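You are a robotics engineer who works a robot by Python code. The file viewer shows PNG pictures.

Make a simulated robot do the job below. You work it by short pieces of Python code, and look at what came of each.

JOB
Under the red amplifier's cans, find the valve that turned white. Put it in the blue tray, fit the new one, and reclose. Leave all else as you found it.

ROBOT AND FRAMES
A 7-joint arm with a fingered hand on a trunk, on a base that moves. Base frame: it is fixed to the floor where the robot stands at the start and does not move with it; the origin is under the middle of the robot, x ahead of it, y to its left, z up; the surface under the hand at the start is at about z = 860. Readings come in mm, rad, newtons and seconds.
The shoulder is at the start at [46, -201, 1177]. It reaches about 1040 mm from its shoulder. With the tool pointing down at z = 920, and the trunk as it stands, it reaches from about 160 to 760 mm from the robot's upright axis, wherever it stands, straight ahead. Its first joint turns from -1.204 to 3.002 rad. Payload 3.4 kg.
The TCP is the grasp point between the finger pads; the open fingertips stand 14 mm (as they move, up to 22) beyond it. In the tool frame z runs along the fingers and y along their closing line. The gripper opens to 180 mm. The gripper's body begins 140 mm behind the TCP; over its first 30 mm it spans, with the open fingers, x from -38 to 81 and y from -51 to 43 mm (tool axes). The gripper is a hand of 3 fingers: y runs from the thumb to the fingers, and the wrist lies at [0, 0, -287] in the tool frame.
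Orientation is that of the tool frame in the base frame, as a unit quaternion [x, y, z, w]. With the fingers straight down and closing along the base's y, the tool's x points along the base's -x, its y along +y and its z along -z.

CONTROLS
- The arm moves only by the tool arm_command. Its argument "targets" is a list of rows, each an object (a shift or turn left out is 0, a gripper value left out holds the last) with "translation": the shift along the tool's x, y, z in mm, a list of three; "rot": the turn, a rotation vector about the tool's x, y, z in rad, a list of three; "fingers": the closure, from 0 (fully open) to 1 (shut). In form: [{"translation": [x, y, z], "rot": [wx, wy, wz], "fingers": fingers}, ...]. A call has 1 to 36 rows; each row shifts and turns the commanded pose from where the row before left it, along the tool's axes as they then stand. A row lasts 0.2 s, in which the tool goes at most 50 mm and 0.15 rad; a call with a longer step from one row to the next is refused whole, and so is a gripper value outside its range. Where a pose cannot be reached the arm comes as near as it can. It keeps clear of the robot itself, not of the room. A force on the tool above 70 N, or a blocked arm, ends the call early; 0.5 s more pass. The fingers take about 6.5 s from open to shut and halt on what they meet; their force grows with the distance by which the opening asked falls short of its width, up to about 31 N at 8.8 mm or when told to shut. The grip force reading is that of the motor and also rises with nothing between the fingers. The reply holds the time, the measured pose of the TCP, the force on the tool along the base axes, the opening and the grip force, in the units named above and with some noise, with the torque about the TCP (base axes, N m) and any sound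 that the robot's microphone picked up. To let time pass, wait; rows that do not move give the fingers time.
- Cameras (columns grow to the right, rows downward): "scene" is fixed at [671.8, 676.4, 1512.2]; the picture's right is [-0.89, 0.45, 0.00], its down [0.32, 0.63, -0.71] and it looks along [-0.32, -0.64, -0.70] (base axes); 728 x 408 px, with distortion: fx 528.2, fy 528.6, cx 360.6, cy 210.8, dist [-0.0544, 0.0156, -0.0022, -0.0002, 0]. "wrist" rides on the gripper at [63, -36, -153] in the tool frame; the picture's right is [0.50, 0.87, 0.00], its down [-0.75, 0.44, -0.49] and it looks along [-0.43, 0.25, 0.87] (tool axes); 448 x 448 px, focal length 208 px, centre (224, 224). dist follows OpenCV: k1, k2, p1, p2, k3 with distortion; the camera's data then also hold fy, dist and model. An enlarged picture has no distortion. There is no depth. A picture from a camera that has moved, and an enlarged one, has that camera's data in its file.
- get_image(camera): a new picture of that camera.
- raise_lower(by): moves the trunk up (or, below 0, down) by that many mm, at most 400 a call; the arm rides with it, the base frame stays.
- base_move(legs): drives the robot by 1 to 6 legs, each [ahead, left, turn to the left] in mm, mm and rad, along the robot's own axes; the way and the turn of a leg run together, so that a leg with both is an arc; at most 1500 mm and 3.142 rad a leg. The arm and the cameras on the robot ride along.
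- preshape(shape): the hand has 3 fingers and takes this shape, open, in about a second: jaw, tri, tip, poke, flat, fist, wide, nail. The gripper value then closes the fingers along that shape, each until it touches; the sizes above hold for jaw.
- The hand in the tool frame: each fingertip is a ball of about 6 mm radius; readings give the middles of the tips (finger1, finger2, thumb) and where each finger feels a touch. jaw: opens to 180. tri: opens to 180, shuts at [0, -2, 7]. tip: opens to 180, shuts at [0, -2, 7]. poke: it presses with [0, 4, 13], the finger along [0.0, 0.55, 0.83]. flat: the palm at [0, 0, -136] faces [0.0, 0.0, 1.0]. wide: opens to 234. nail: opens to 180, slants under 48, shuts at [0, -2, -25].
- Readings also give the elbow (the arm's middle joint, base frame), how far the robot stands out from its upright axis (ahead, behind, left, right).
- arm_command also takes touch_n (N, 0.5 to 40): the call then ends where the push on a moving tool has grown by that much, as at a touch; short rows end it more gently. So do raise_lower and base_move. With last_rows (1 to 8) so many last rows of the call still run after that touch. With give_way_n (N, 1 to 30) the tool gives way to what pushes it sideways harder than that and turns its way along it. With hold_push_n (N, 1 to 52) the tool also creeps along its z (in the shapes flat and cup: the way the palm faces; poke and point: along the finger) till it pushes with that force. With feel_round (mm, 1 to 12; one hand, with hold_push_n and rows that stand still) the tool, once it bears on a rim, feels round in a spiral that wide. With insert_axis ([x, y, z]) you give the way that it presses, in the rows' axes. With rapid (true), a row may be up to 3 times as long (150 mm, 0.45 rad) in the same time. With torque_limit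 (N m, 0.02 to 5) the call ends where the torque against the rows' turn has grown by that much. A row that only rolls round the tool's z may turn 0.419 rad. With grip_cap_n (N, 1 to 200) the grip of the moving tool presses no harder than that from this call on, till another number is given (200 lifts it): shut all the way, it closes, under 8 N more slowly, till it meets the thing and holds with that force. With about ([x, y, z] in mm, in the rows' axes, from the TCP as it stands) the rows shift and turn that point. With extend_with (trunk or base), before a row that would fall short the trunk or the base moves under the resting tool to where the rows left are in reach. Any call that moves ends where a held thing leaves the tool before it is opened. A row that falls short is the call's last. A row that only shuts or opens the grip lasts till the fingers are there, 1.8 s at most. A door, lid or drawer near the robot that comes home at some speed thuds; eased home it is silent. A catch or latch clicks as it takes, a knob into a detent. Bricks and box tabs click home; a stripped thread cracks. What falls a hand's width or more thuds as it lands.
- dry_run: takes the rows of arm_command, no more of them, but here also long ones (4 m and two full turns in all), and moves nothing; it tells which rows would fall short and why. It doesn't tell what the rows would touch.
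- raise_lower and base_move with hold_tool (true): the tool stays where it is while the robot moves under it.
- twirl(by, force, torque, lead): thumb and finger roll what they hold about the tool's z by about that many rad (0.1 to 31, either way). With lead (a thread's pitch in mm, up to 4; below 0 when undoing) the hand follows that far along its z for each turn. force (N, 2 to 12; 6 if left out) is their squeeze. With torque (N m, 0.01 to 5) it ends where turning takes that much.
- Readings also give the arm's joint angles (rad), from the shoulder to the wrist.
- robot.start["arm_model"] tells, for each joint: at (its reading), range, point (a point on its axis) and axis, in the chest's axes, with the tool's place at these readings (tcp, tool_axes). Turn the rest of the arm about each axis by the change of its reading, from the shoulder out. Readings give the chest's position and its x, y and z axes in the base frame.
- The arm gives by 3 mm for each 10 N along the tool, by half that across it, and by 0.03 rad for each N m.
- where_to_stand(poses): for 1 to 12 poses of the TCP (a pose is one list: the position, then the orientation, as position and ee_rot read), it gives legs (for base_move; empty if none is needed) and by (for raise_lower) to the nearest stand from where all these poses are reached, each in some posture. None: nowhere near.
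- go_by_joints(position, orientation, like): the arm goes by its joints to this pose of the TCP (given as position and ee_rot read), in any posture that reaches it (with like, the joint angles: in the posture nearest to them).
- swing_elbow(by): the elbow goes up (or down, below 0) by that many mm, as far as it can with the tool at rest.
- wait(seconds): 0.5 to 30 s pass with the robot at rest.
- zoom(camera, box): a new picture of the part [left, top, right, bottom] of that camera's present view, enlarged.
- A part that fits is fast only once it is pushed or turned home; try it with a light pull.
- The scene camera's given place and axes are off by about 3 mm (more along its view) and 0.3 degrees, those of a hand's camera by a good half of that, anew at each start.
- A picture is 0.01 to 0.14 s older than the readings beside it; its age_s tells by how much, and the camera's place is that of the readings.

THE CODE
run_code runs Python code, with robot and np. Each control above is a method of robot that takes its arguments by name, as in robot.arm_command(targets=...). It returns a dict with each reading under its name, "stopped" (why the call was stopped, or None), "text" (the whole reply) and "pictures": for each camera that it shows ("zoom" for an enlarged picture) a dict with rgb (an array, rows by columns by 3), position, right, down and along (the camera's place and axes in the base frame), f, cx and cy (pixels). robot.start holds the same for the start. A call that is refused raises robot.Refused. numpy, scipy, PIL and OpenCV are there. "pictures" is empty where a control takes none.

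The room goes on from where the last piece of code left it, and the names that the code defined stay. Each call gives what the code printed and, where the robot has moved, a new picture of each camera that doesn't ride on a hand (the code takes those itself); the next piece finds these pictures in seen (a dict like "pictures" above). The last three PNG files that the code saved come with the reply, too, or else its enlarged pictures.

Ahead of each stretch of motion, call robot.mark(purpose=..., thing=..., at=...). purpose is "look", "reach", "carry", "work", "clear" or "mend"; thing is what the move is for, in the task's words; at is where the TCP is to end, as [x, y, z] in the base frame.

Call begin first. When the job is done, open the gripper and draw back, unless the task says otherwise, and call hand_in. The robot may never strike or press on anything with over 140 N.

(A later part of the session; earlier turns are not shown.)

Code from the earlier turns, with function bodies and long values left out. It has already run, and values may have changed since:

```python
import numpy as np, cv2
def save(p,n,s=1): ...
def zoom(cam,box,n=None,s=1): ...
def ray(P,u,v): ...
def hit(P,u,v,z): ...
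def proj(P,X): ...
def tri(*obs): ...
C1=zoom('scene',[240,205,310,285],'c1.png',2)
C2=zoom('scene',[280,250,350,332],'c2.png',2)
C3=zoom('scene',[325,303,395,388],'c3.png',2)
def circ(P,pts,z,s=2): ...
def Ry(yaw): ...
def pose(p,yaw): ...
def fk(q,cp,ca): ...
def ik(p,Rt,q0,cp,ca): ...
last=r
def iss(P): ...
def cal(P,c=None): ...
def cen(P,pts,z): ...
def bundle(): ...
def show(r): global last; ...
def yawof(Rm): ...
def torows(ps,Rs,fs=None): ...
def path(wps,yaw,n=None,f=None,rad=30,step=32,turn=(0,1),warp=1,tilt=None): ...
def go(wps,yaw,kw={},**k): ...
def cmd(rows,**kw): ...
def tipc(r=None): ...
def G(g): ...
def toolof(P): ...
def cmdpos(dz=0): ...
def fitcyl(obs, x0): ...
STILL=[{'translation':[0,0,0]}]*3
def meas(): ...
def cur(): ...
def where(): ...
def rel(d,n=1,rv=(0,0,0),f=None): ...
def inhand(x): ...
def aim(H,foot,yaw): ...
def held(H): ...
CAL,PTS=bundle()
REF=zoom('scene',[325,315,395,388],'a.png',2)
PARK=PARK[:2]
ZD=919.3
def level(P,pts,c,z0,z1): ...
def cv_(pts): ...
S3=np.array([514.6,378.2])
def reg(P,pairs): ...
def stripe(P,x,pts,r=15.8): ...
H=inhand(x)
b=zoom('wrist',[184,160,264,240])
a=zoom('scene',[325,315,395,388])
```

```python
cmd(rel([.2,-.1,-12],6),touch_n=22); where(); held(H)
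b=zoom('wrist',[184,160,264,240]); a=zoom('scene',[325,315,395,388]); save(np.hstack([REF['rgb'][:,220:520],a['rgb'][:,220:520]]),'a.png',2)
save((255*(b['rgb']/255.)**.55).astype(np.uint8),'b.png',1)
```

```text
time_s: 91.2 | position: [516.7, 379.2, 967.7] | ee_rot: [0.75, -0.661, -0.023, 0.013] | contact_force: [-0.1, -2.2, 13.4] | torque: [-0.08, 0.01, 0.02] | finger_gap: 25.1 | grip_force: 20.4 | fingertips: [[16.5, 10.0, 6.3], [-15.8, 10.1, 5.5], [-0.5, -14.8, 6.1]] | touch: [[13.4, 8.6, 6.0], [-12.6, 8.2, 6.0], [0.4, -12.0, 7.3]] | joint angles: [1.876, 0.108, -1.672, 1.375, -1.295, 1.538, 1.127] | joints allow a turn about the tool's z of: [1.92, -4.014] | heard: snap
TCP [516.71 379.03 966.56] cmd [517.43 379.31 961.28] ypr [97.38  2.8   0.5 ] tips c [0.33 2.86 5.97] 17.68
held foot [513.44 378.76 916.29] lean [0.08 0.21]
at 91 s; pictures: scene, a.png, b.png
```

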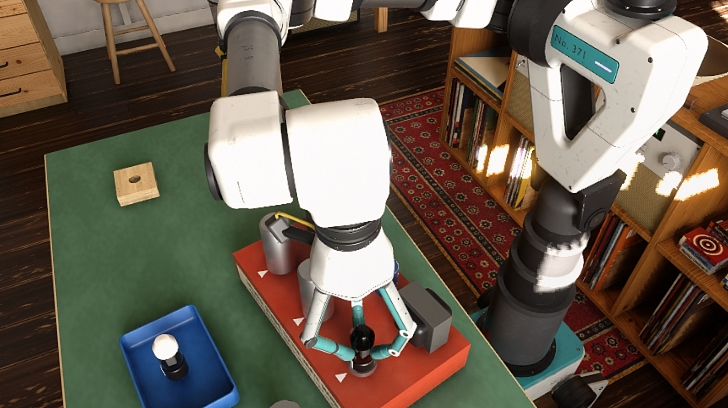

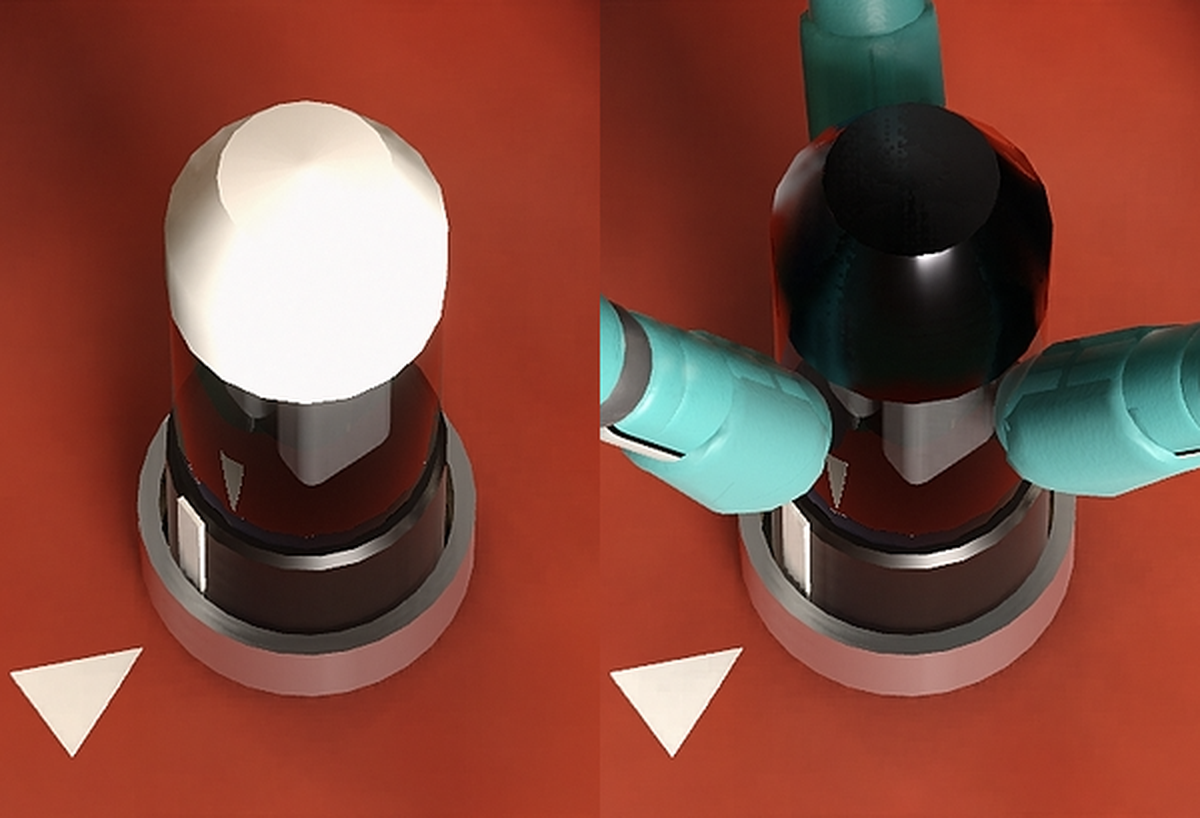

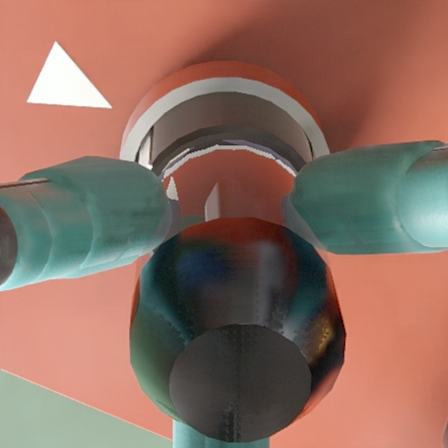

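```python
robot.mark(purpose='clear',thing='new valve',at=[517,379,964])
cmd([{'fingers':G(50)}])
assert 'pop' not in last['text'] and last['finger_gap']>46
robot.mark(purpose='reach',thing='third can',at=[*PARK,924])
go([[*S3,1036],[*PARK,1036],[*(PARK+[.7,-.7]),924]],92,rad=36,n=13,f=G(58)); where()
b=zoom('wrist',[154,140,294,280],'b.png',2)
a=zoom('scene',[325,315,395,388]); save(np.hstack([REF['rgb'][:,220:520],a['rgb'][:,220:520]]),'a.png',2)
```

```text
time_s: 93.2 | position: [516.6, 379.4, 969.7] | ee_rot: [0.751, -0.66, -0.022, 0.013] | contact_force: [0.1, 0.0, -0.4] | mean force: [0.36, -0.58, 0.44] | torque: [0.0, 0.0, 0.03] | finger_gap: 52.0 | grip_force: 0.1 | fingertips: [[27.8, 16.0, 7.4], [-26.2, 14.4, 6.6], [0.5, -30.8, 6.9]] | joint angles: [1.88, 0.108, -1.67, 1.379, -1.293, 1.539, 1.129] | joints allow a turn about the tool's z of: [1.92, -4.014]
time_s: 96.3 | position: [630.7, 410.2, 925.6] | ee_rot: [0.721, -0.693, -0.003, -0.002] | contact_force: [0.3, 0.0, -0.5] | torque: [-0.02, -0.01, -0.05] | finger_gap: 56.7 | grip_force: 0.0 | fingertips: [[30.2, 18.3, 8.1], [-30.3, 17.4, 8.0], [-0.3, -35.1, 7.6]] | joint angles: [1.798, -0.073, -1.73, 0.901, -1.353, 1.513, 0.92] | joints allow a turn about the tool's z of: [2.094, -3.84]
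TCP [631.43 410.38 924.57] cmd [629.95 409.7  924.57] ypr [92.28  0.08  0.29] tips c [0.22 0.02 7.9 ] 35.12
at 96 s; pictures: scene, b.png, a.png
```

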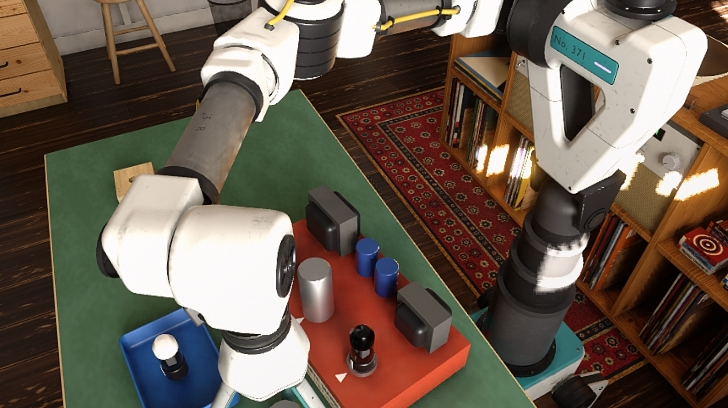

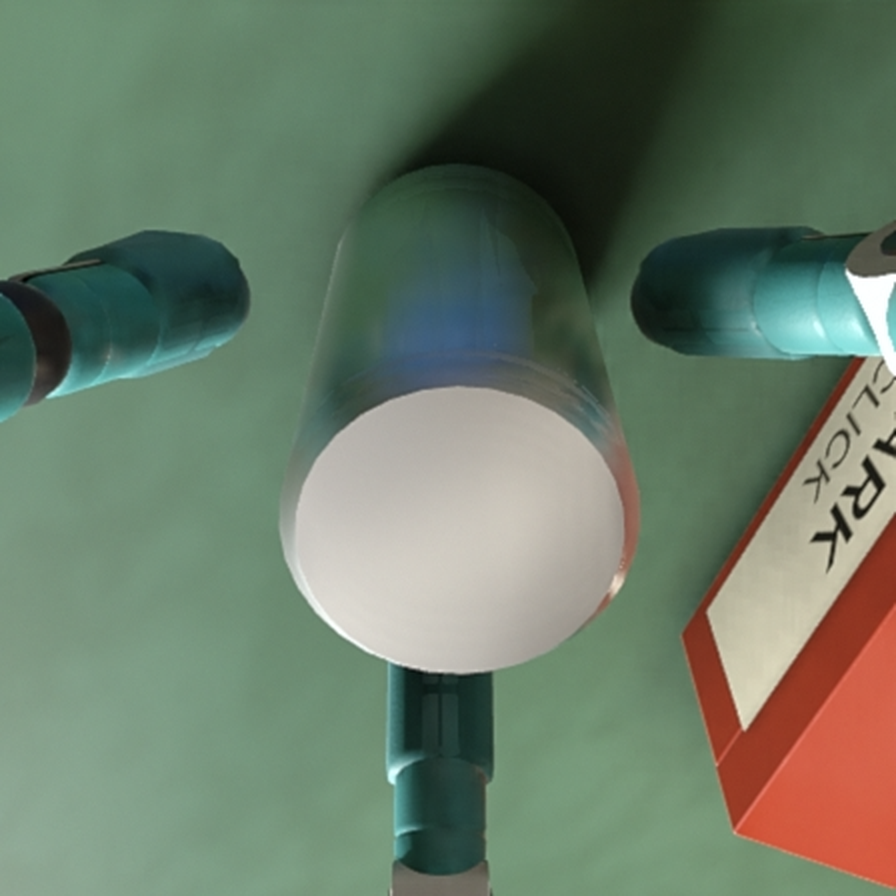

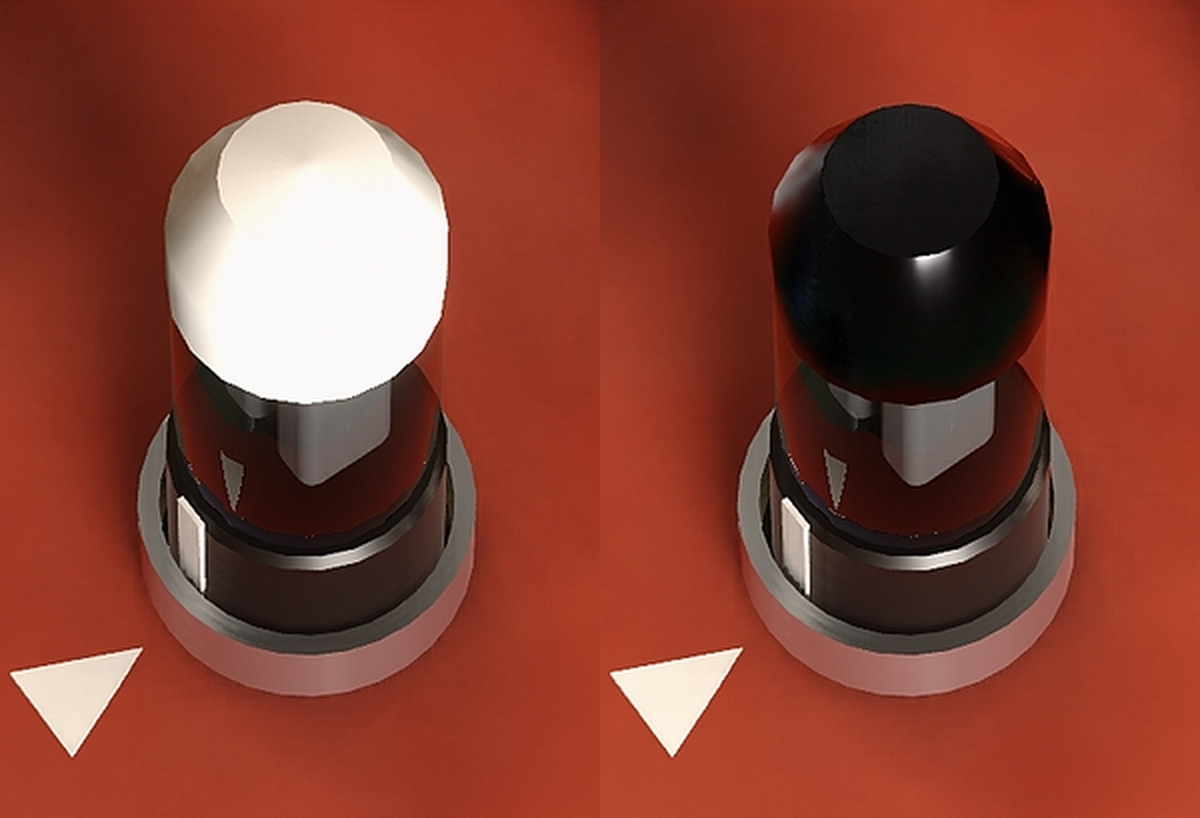

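```python
cmd([{'fingers':1.0}],grip_cap_n=22); p=where()
assert 36<last['finger_gap']<45
robot.mark(purpose='carry',thing='third can, over the new valve',at=[*(S3+[2,0]),1072])
go([[p[0],p[1],1088],[*(S3+[1.5,0]),1088],[*(S3+[1.5,0]),1072]],92,rad=55,n=12); where()
a=zoom('scene',[315,248,405,385],'a.png',2); b=zoom('wrist',[154,110,294,250],'b.png',2)
```

```text
time_s: 98.0 | position: [630.6, 410.2, 925.4] | ee_rot: [0.721, -0.693, -0.003, -0.002] | contact_force: [-0.4, -0.5, 0.4] | mean force: [-0.07, -0.09, 0.04] | torque: [-0.02, -0.02, 0.0] | finger_gap: 38.8 | grip_force: 22.3 | fingertips: [[21.9, 13.8, 6.4], [-20.8, 13.5, 7.5], [-0.3, -21.8, 5.5]] | touch: [[19.5, 11.2, 7.5], [-17.9, 11.3, 7.0], [-0.7, -17.8, 6.1]] | joint angles: [1.798, -0.073, -1.73, 0.902, -1.353, 1.513, 0.92] | joints allow a turn about the tool's z of: [2.094, -3.84]
TCP [631.29 410.41 924.39] cmd [630.3  409.84 924.2 ] ypr [92.28  0.1   0.3 ] tips c [0.63 2.34 6.47] 24.16
time_s: 100.8 | position: [516.9, 380.8, 1071.9] | ee_rot: [0.719, -0.695, 0.004, -0.001] | contact_force: [0.0, -0.3, 0.5] | torque: [-0.02, 0.0, -0.02] | finger_gap: 38.8 | grip_force: 21.6 | fingertips: [[21.9, 12.9, 7.0], [-19.2, 14.1, 7.4], [-0.3, -21.7, 5.1]] | touch: [[20.0, 12.0, 6.8], [-17.5, 11.6, 6.5], [0.5, -18.1, 5.8]] | joint angles: [2.032, 0.091, -1.593, 1.323, -1.222, 1.663, 1.215] | joints allow a turn about the tool's z of: [2.269, -4.189]
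TCP [ 517.86  380.18 1071.45] cmd [ 514.78  378.69 1072.24] ypr [91.87 -0.25 -0.26] tips c [1.01 1.88 6.5 ] 23.62
at 101 s; pictures: scene, a.png, b.png
```

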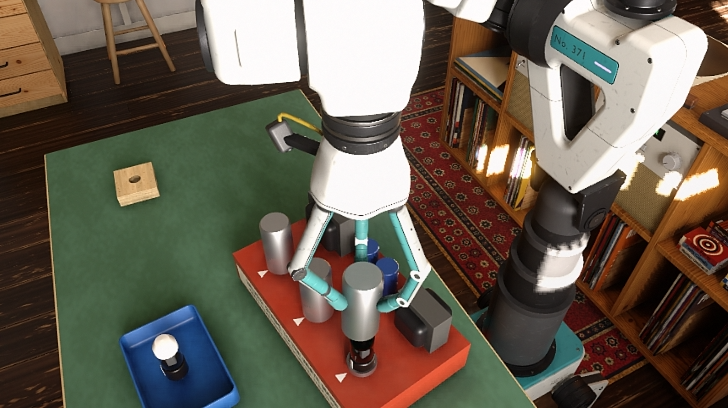

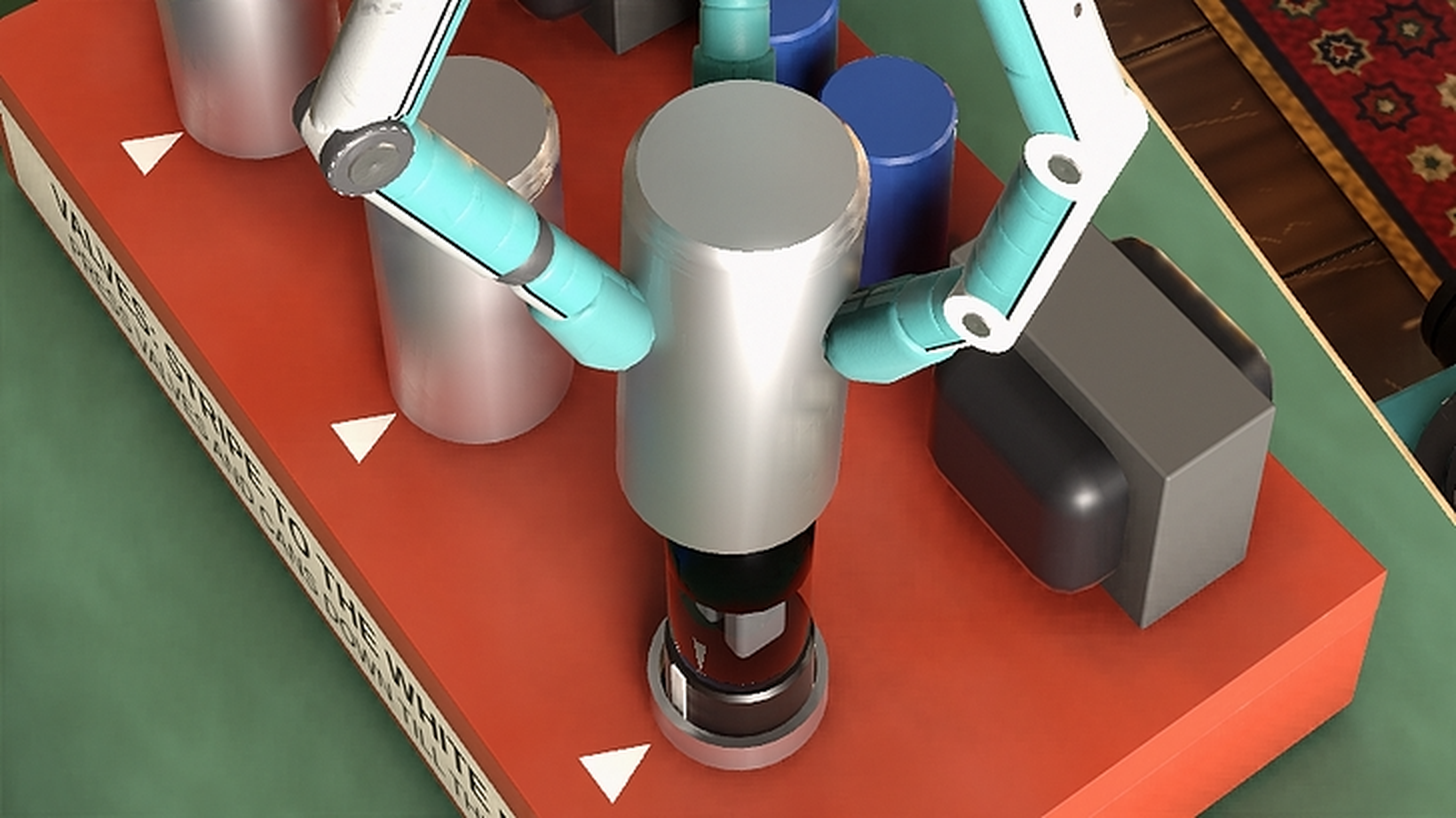

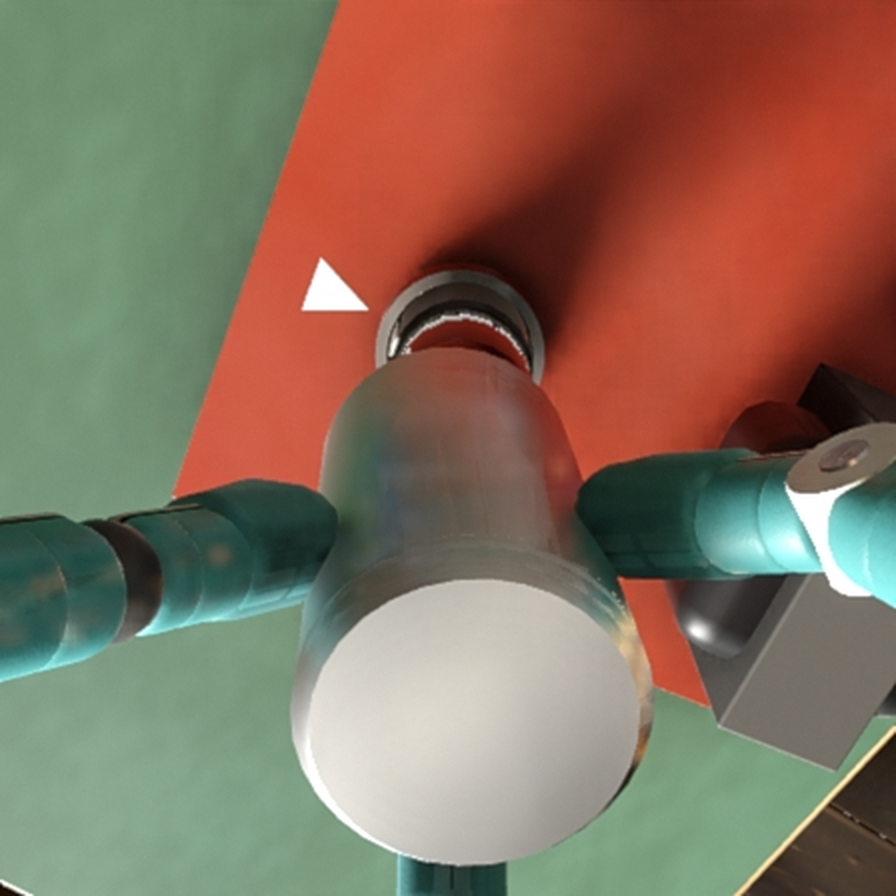

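```python
b2=reg(b,[(PTS['m3a'],(320,256)),(PTS['m3b'],(301,311)),(PTS['m3t'],(370,310))])
x=fitcyl([(a,'rim',0,21.25,[(617,470),(650,527),(727,554),(790,537),(822,508),(839,465)]),(a,'rim',86,18.9,[(636,164),(747,80),(858,166),(747,251),(668,105),(826,225)]),
(a,'sil',0,21.25,[(621,230),(617,420),(866,240),(845,410)]),
(b2,'rim',86,18.9,[(308,724),(638,722),(473,579),(473,865),(356,621),(590,621)]),
(b2,'rim',0,21.25,[(450,348),(375,370),(525,372),(338,413),(560,420)])],[516,378,1008])
H=inhand(x)
tp,tl=aim(H,[*S3,ZD+16],92); print(tp,np.degrees(tl))
robot.mark(purpose='carry',thing='third can, back on its collar',at=list(tp))
go([[tp[0]-.8,tp[1]-.3,1052],tp+[-.3,0,0]],92,n=8,tilt=tl,turn=(0,.5),rad=10); where(); f=held(H)
a=zoom('scene',[325,296,395,388],'a.png',2); b=zoom('wrist',[154,140,294,280],'b.png',2)
```

```text
reg [ 0.94 -0.61  0.  ] [0.22 0.15 0.  ]
foot [ 517.19  379.49 1008.34] lean deg [-2.52  0.17] rms 0.31341235973724124
[518.04 378.7  998.33] [-0.09  2.26  0.  ]
time_s: 103.0 | position: [517.9, 379.6, 998.1] | ee_rot: [0.719, -0.695, -0.016, 0.016] | contact_force: [-0.4, 0.3, 0.0] | torque: [0.0, 0.02, 0.02] | finger_gap: 38.1 | grip_force: 21.9 | fingertips: [[22.8, 13.3, 7.0], [-21.2, 14.8, 6.6], [-0.8, -21.3, 6.1]] | touch: [[19.9, 13.2, 7.3], [-17.7, 12.0, 7.5], [0.4, -17.5, 6.2]] | joint angles: [1.92, 0.098, -1.648, 1.354, -1.269, 1.585, 1.216] | joints allow a turn about the tool's z of: [2.269, -4.189]
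TCP [518.37 380.24 997.01] cmd [518.39 379.16 998.13] ypr [91.95  2.35 -0.18] tips c [0.43 3.21 6.57] 24.54
held foot [514.84 379.64 933.99] lean [0.08 0.09]
at 103 s; pictures: scene, a.png, b.png
```

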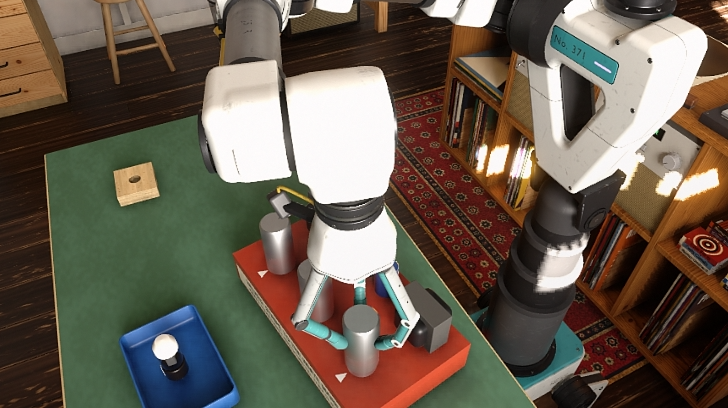

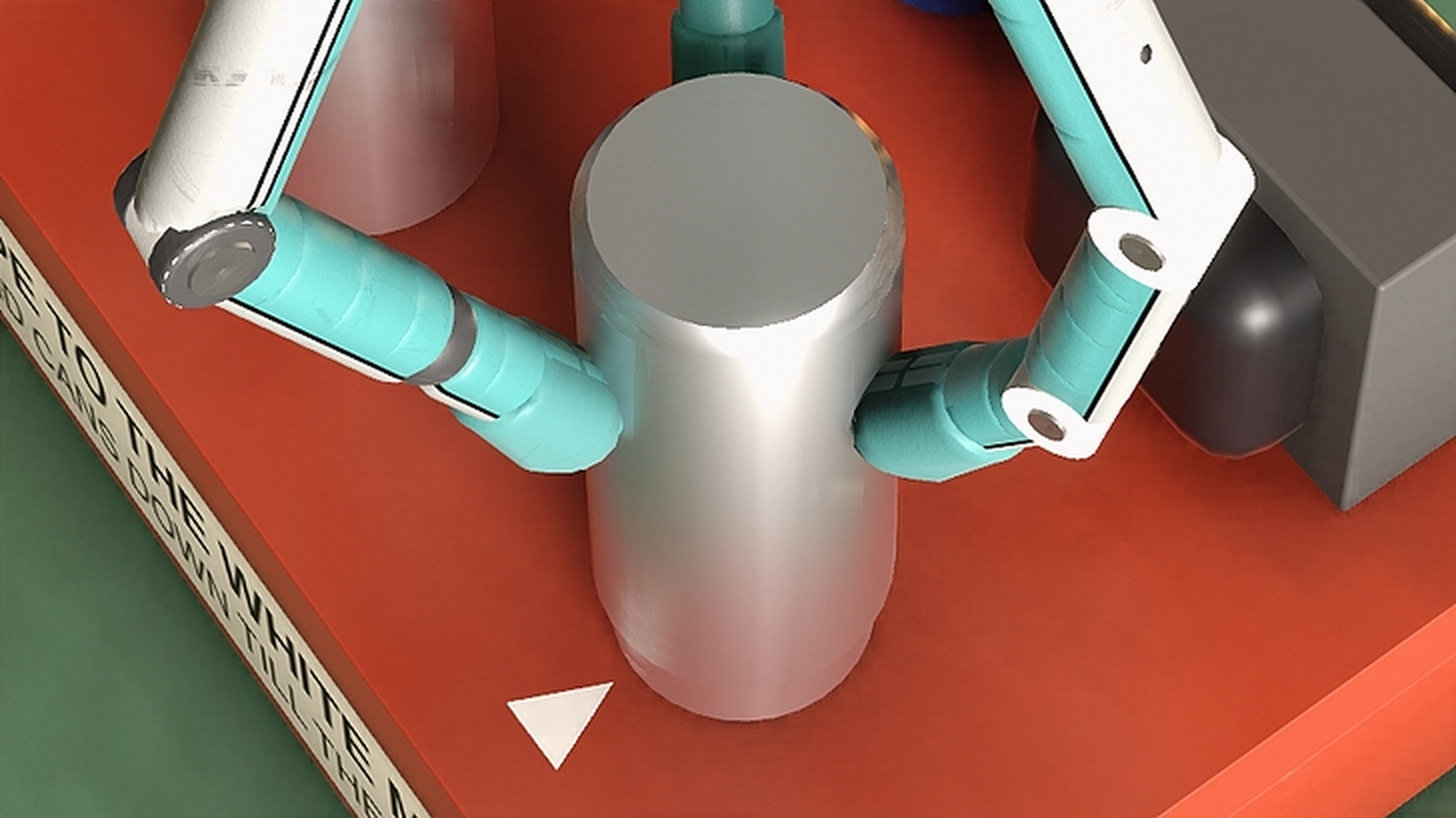

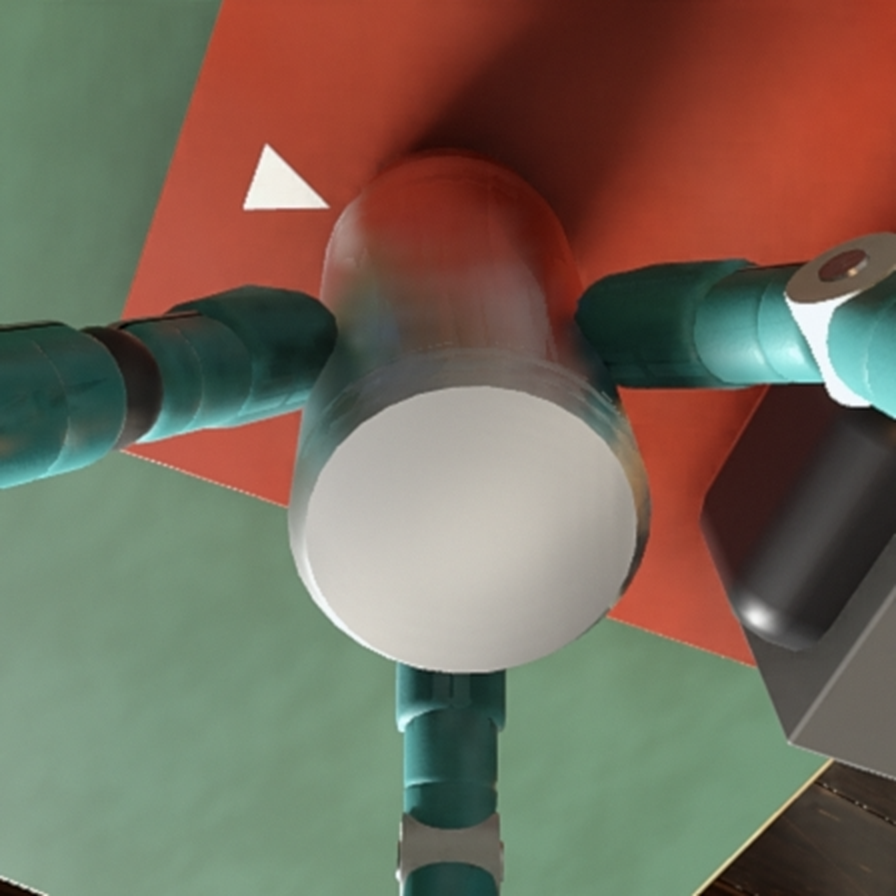

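```python
b2=reg(b,[(PTS['m3a'],(266,143)),(PTS['m3b'],(243,210)),(PTS['m3t'],(331,208))])
x=fitcyl([(a,'rim',0,21.25,[(596,580),(615,627),(742,692),(875,620),(894,570)]),(a,'rim',86,18.9,[(587,200),(737,73),(887,200),(737,328),(631,111),(843,290)]),
(a,'sil',0,21.25,[(574,290),(589,500),(903,290),(897,500)]),
(b2,'rim',86,18.9,[(305,530),(635,528),(470,386),(470,673),(353,428),(587,428)]),
(b2,'rim',0,21.25,[(450,156),(375,178),(525,180),(338,221),(560,228)])],[515,378,934])
d=S3-x[:2]; print(d); assert np.linalg.norm(d)<3
p=meas()[0]
robot.mark(purpose='work',thing='third can, pressed till it clicks',at=[p[0]+d[0],p[1]+d[1],p[2]-16])
cmd(rel([*d,-3],1)+rel([0,0,-17],6),touch_n=15); where()
a=zoom('scene',[325,303,395,388]); save(np.hstack([C3['rgb'][:,230:500],a['rgb'][:,230:500]]),'a.png',2)
```

```text
reg [0.42 1.02 0.  ] [0.12 0.06 0.  ]
foot [514.65 378.47 932.83] lean deg [0.57 0.13] rms 0.1712363384096668
[-0.05 -0.27]
time_s: 105.1 | position: [517.4, 378.5, 984.0] | ee_rot: [0.718, -0.696, -0.015, 0.015] | contact_force: [-0.2, -0.6, 9.4] | torque: [-0.01, 0.01, 0.02] | finger_gap: 38.9 | grip_force: 22.7 | fingertips: [[22.8, 13.3, 7.0], [-21.2, 14.8, 6.6], [-0.8, -21.3, 6.1]] | touch: [[18.7, 12.5, 6.7], [-18.5, 11.3, 7.0], [0.0, -17.9, 5.6]] | joint angles: [1.899, 0.103, -1.66, 1.368, -1.286, 1.562, 1.222] | joints allow a turn about the tool's z of: [2.269, -4.189] | heard: snap
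TCP [518.41 378.99 981.84] cmd [518.19 378.88 978.34] ypr [91.98  2.32 -0.04] tips c [0.43 3.21 6.57] 24.54
at 105 s; pictures: scene, a.png
```

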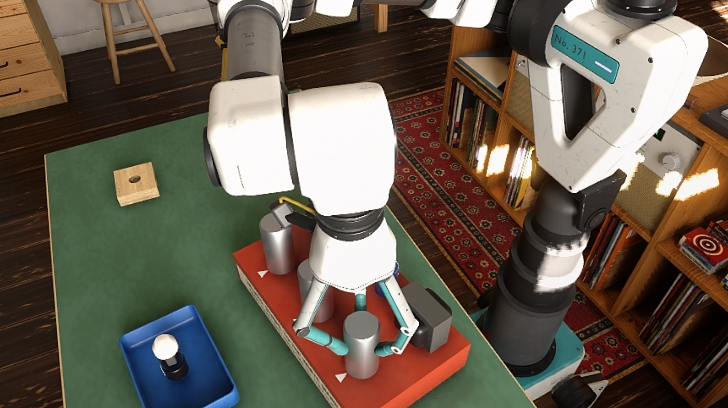

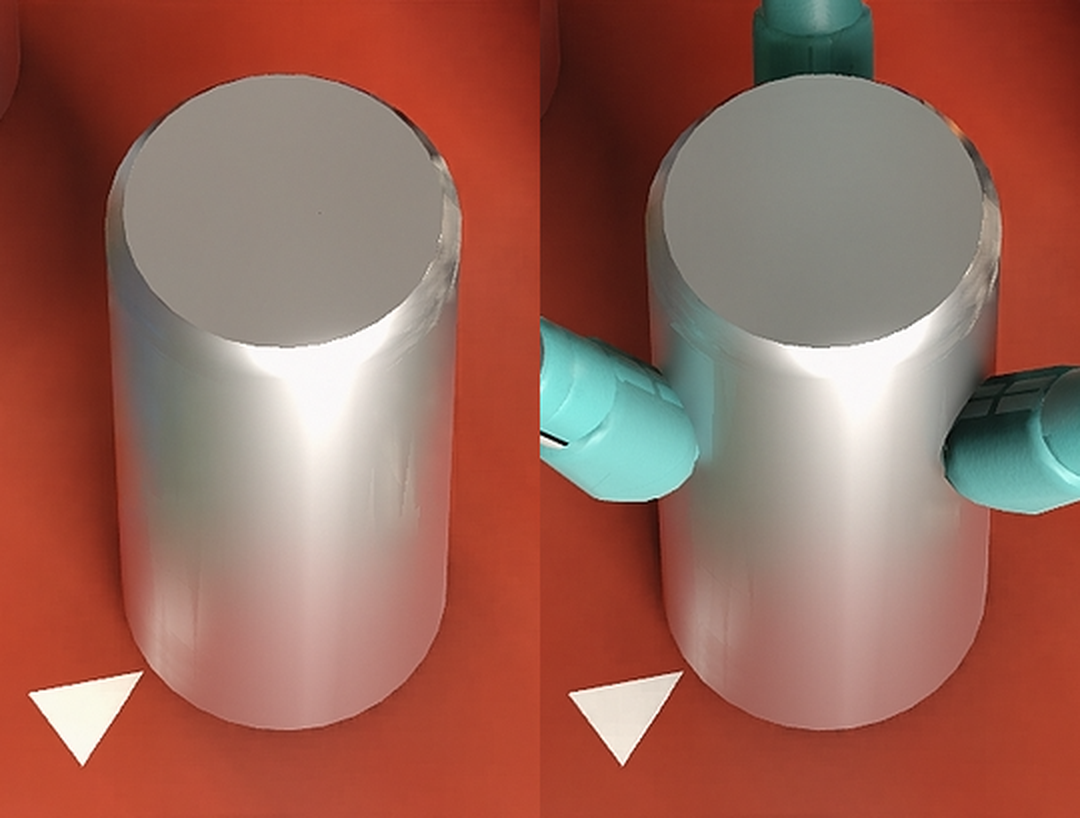

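```python
robot.mark(purpose='clear',thing='third can',at=[510,290,1115])
cmd([{'fingers':G(62)}])
assert 'pop' not in last['text'] and last['finger_gap']>57
n=14
go([[*(S3+[.5,0]),1115],[510,290,1115]],92,n=n,rad=55,f=[G(62)]*4+[0.0]*(n-4)); where()
A=[zoom('scene',bx) for bx in ([240,205,310,285],[280,250,350,332],[325,303,395,388])]
save(np.vstack([np.hstack([P['rgb'][:,230:500] for P in (C1,C2,C3)]),np.hstack([P['rgb'][:,230:500] for P in A])]),'a.png',1.3)
zoom('scene',[110,295,250,408],'c.png',1); save(robot.get_image(camera='wrist')['pictures']['wrist'],'b.png',2)
```

```text
time_s: 107.3 | position: [517.1, 378.8, 984.5] | ee_rot: [0.719, -0.695, -0.016, 0.016] | contact_force: [-0.5, -0.1, 0.0] | mean force: [0.27, 0.39, 0.37] | torque: [-0.02, 0.0, 0.01] | finger_gap: 62.1 | grip_force: 0.1 | fingertips: [[31.7, 18.5, 7.0], [-32.3, 18.8, 7.1], [-0.2, -36.6, 7.2]] | joint angles: [1.902, 0.101, -1.658, 1.37, -1.285, 1.566, 1.223] | joints allow a turn about the tool's z of: [2.269, -4.189]
time_s: 110.5 | position: [510.0, 289.6, 1114.0] | ee_rot: [0.719, -0.695, -0.002, -0.001] | contact_force: [-0.7, -0.1, -0.8] | torque: [-0.02, -0.03, 0.01] | finger_gap: 178.7 | grip_force: 0.1 | fingertips: [[83.6, 48.7, 6.8], [-83.6, 47.7, 6.8], [0.2, -96.6, 7.7]] | joint angles: [2.065, 0.311, -1.538, 1.484, -1.196, 1.744, 1.183] | joints allow a turn about the tool's z of: [1.92, -4.189]
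TCP [ 509.61  290.77 1113.99] cmd [ 509.8   289.64 1114.9 ] ypr [91.89 -0.02  0.19] tips c [ 0.29 -0.07  7.1 ] 96.53
at 111 s; pictures: scene, a.png, c.png, b.png
```

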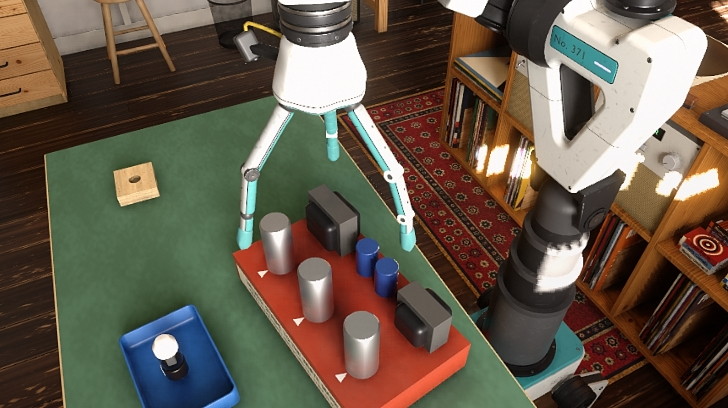

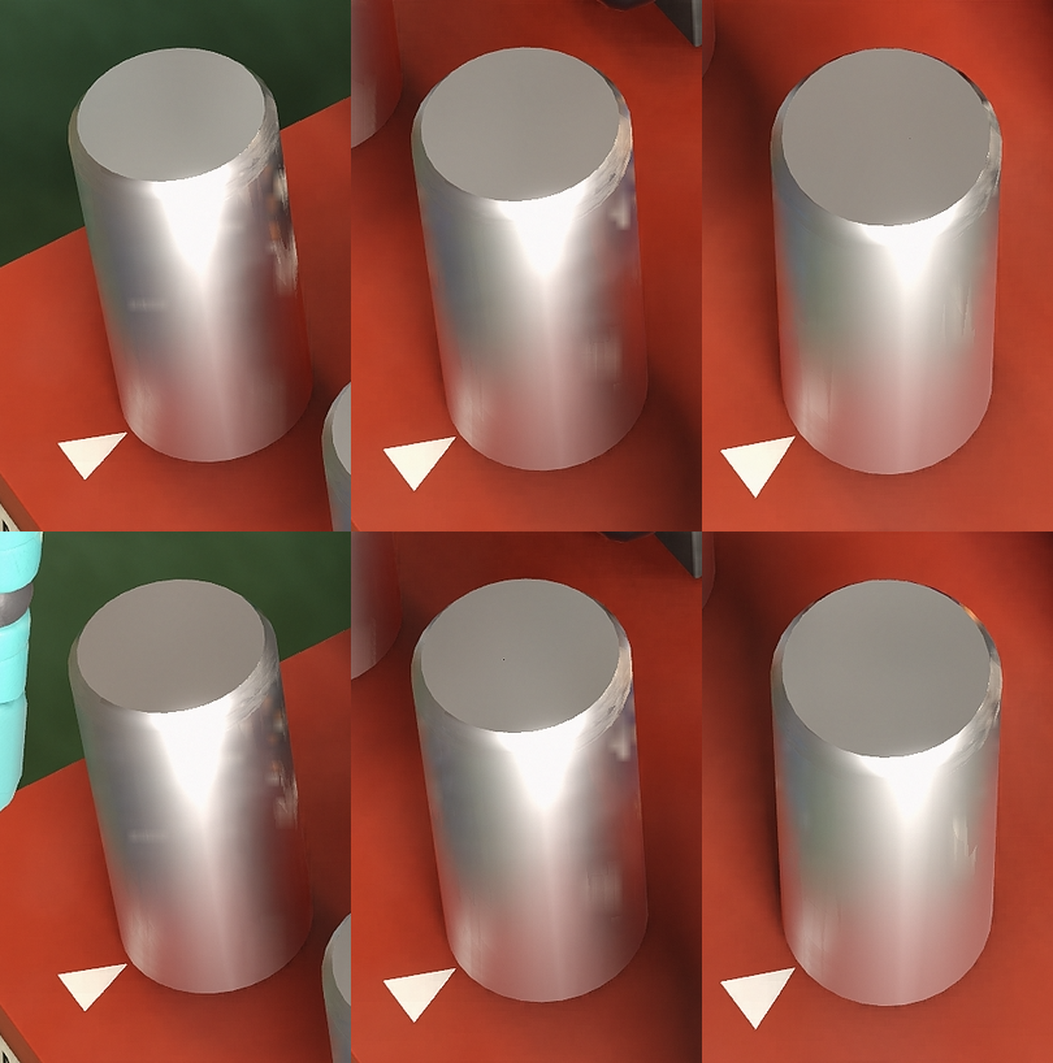

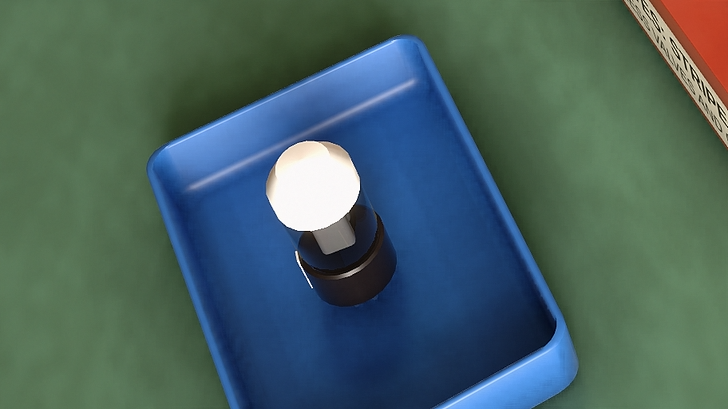

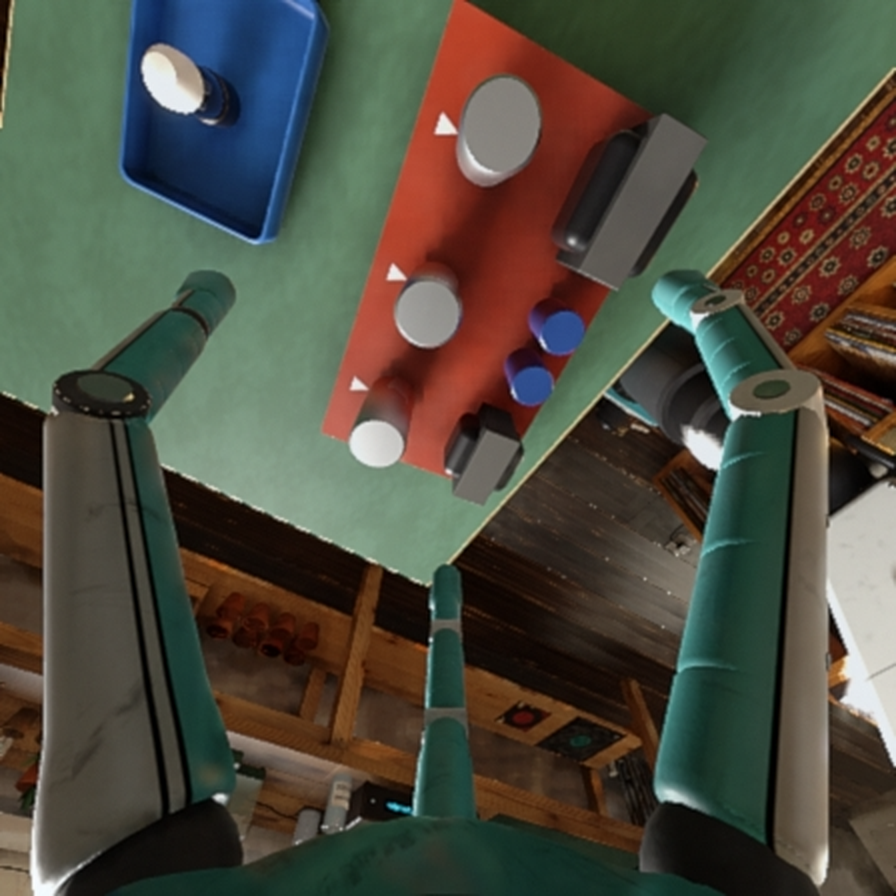

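Request:
hand_in()

```text
Handed in.
```

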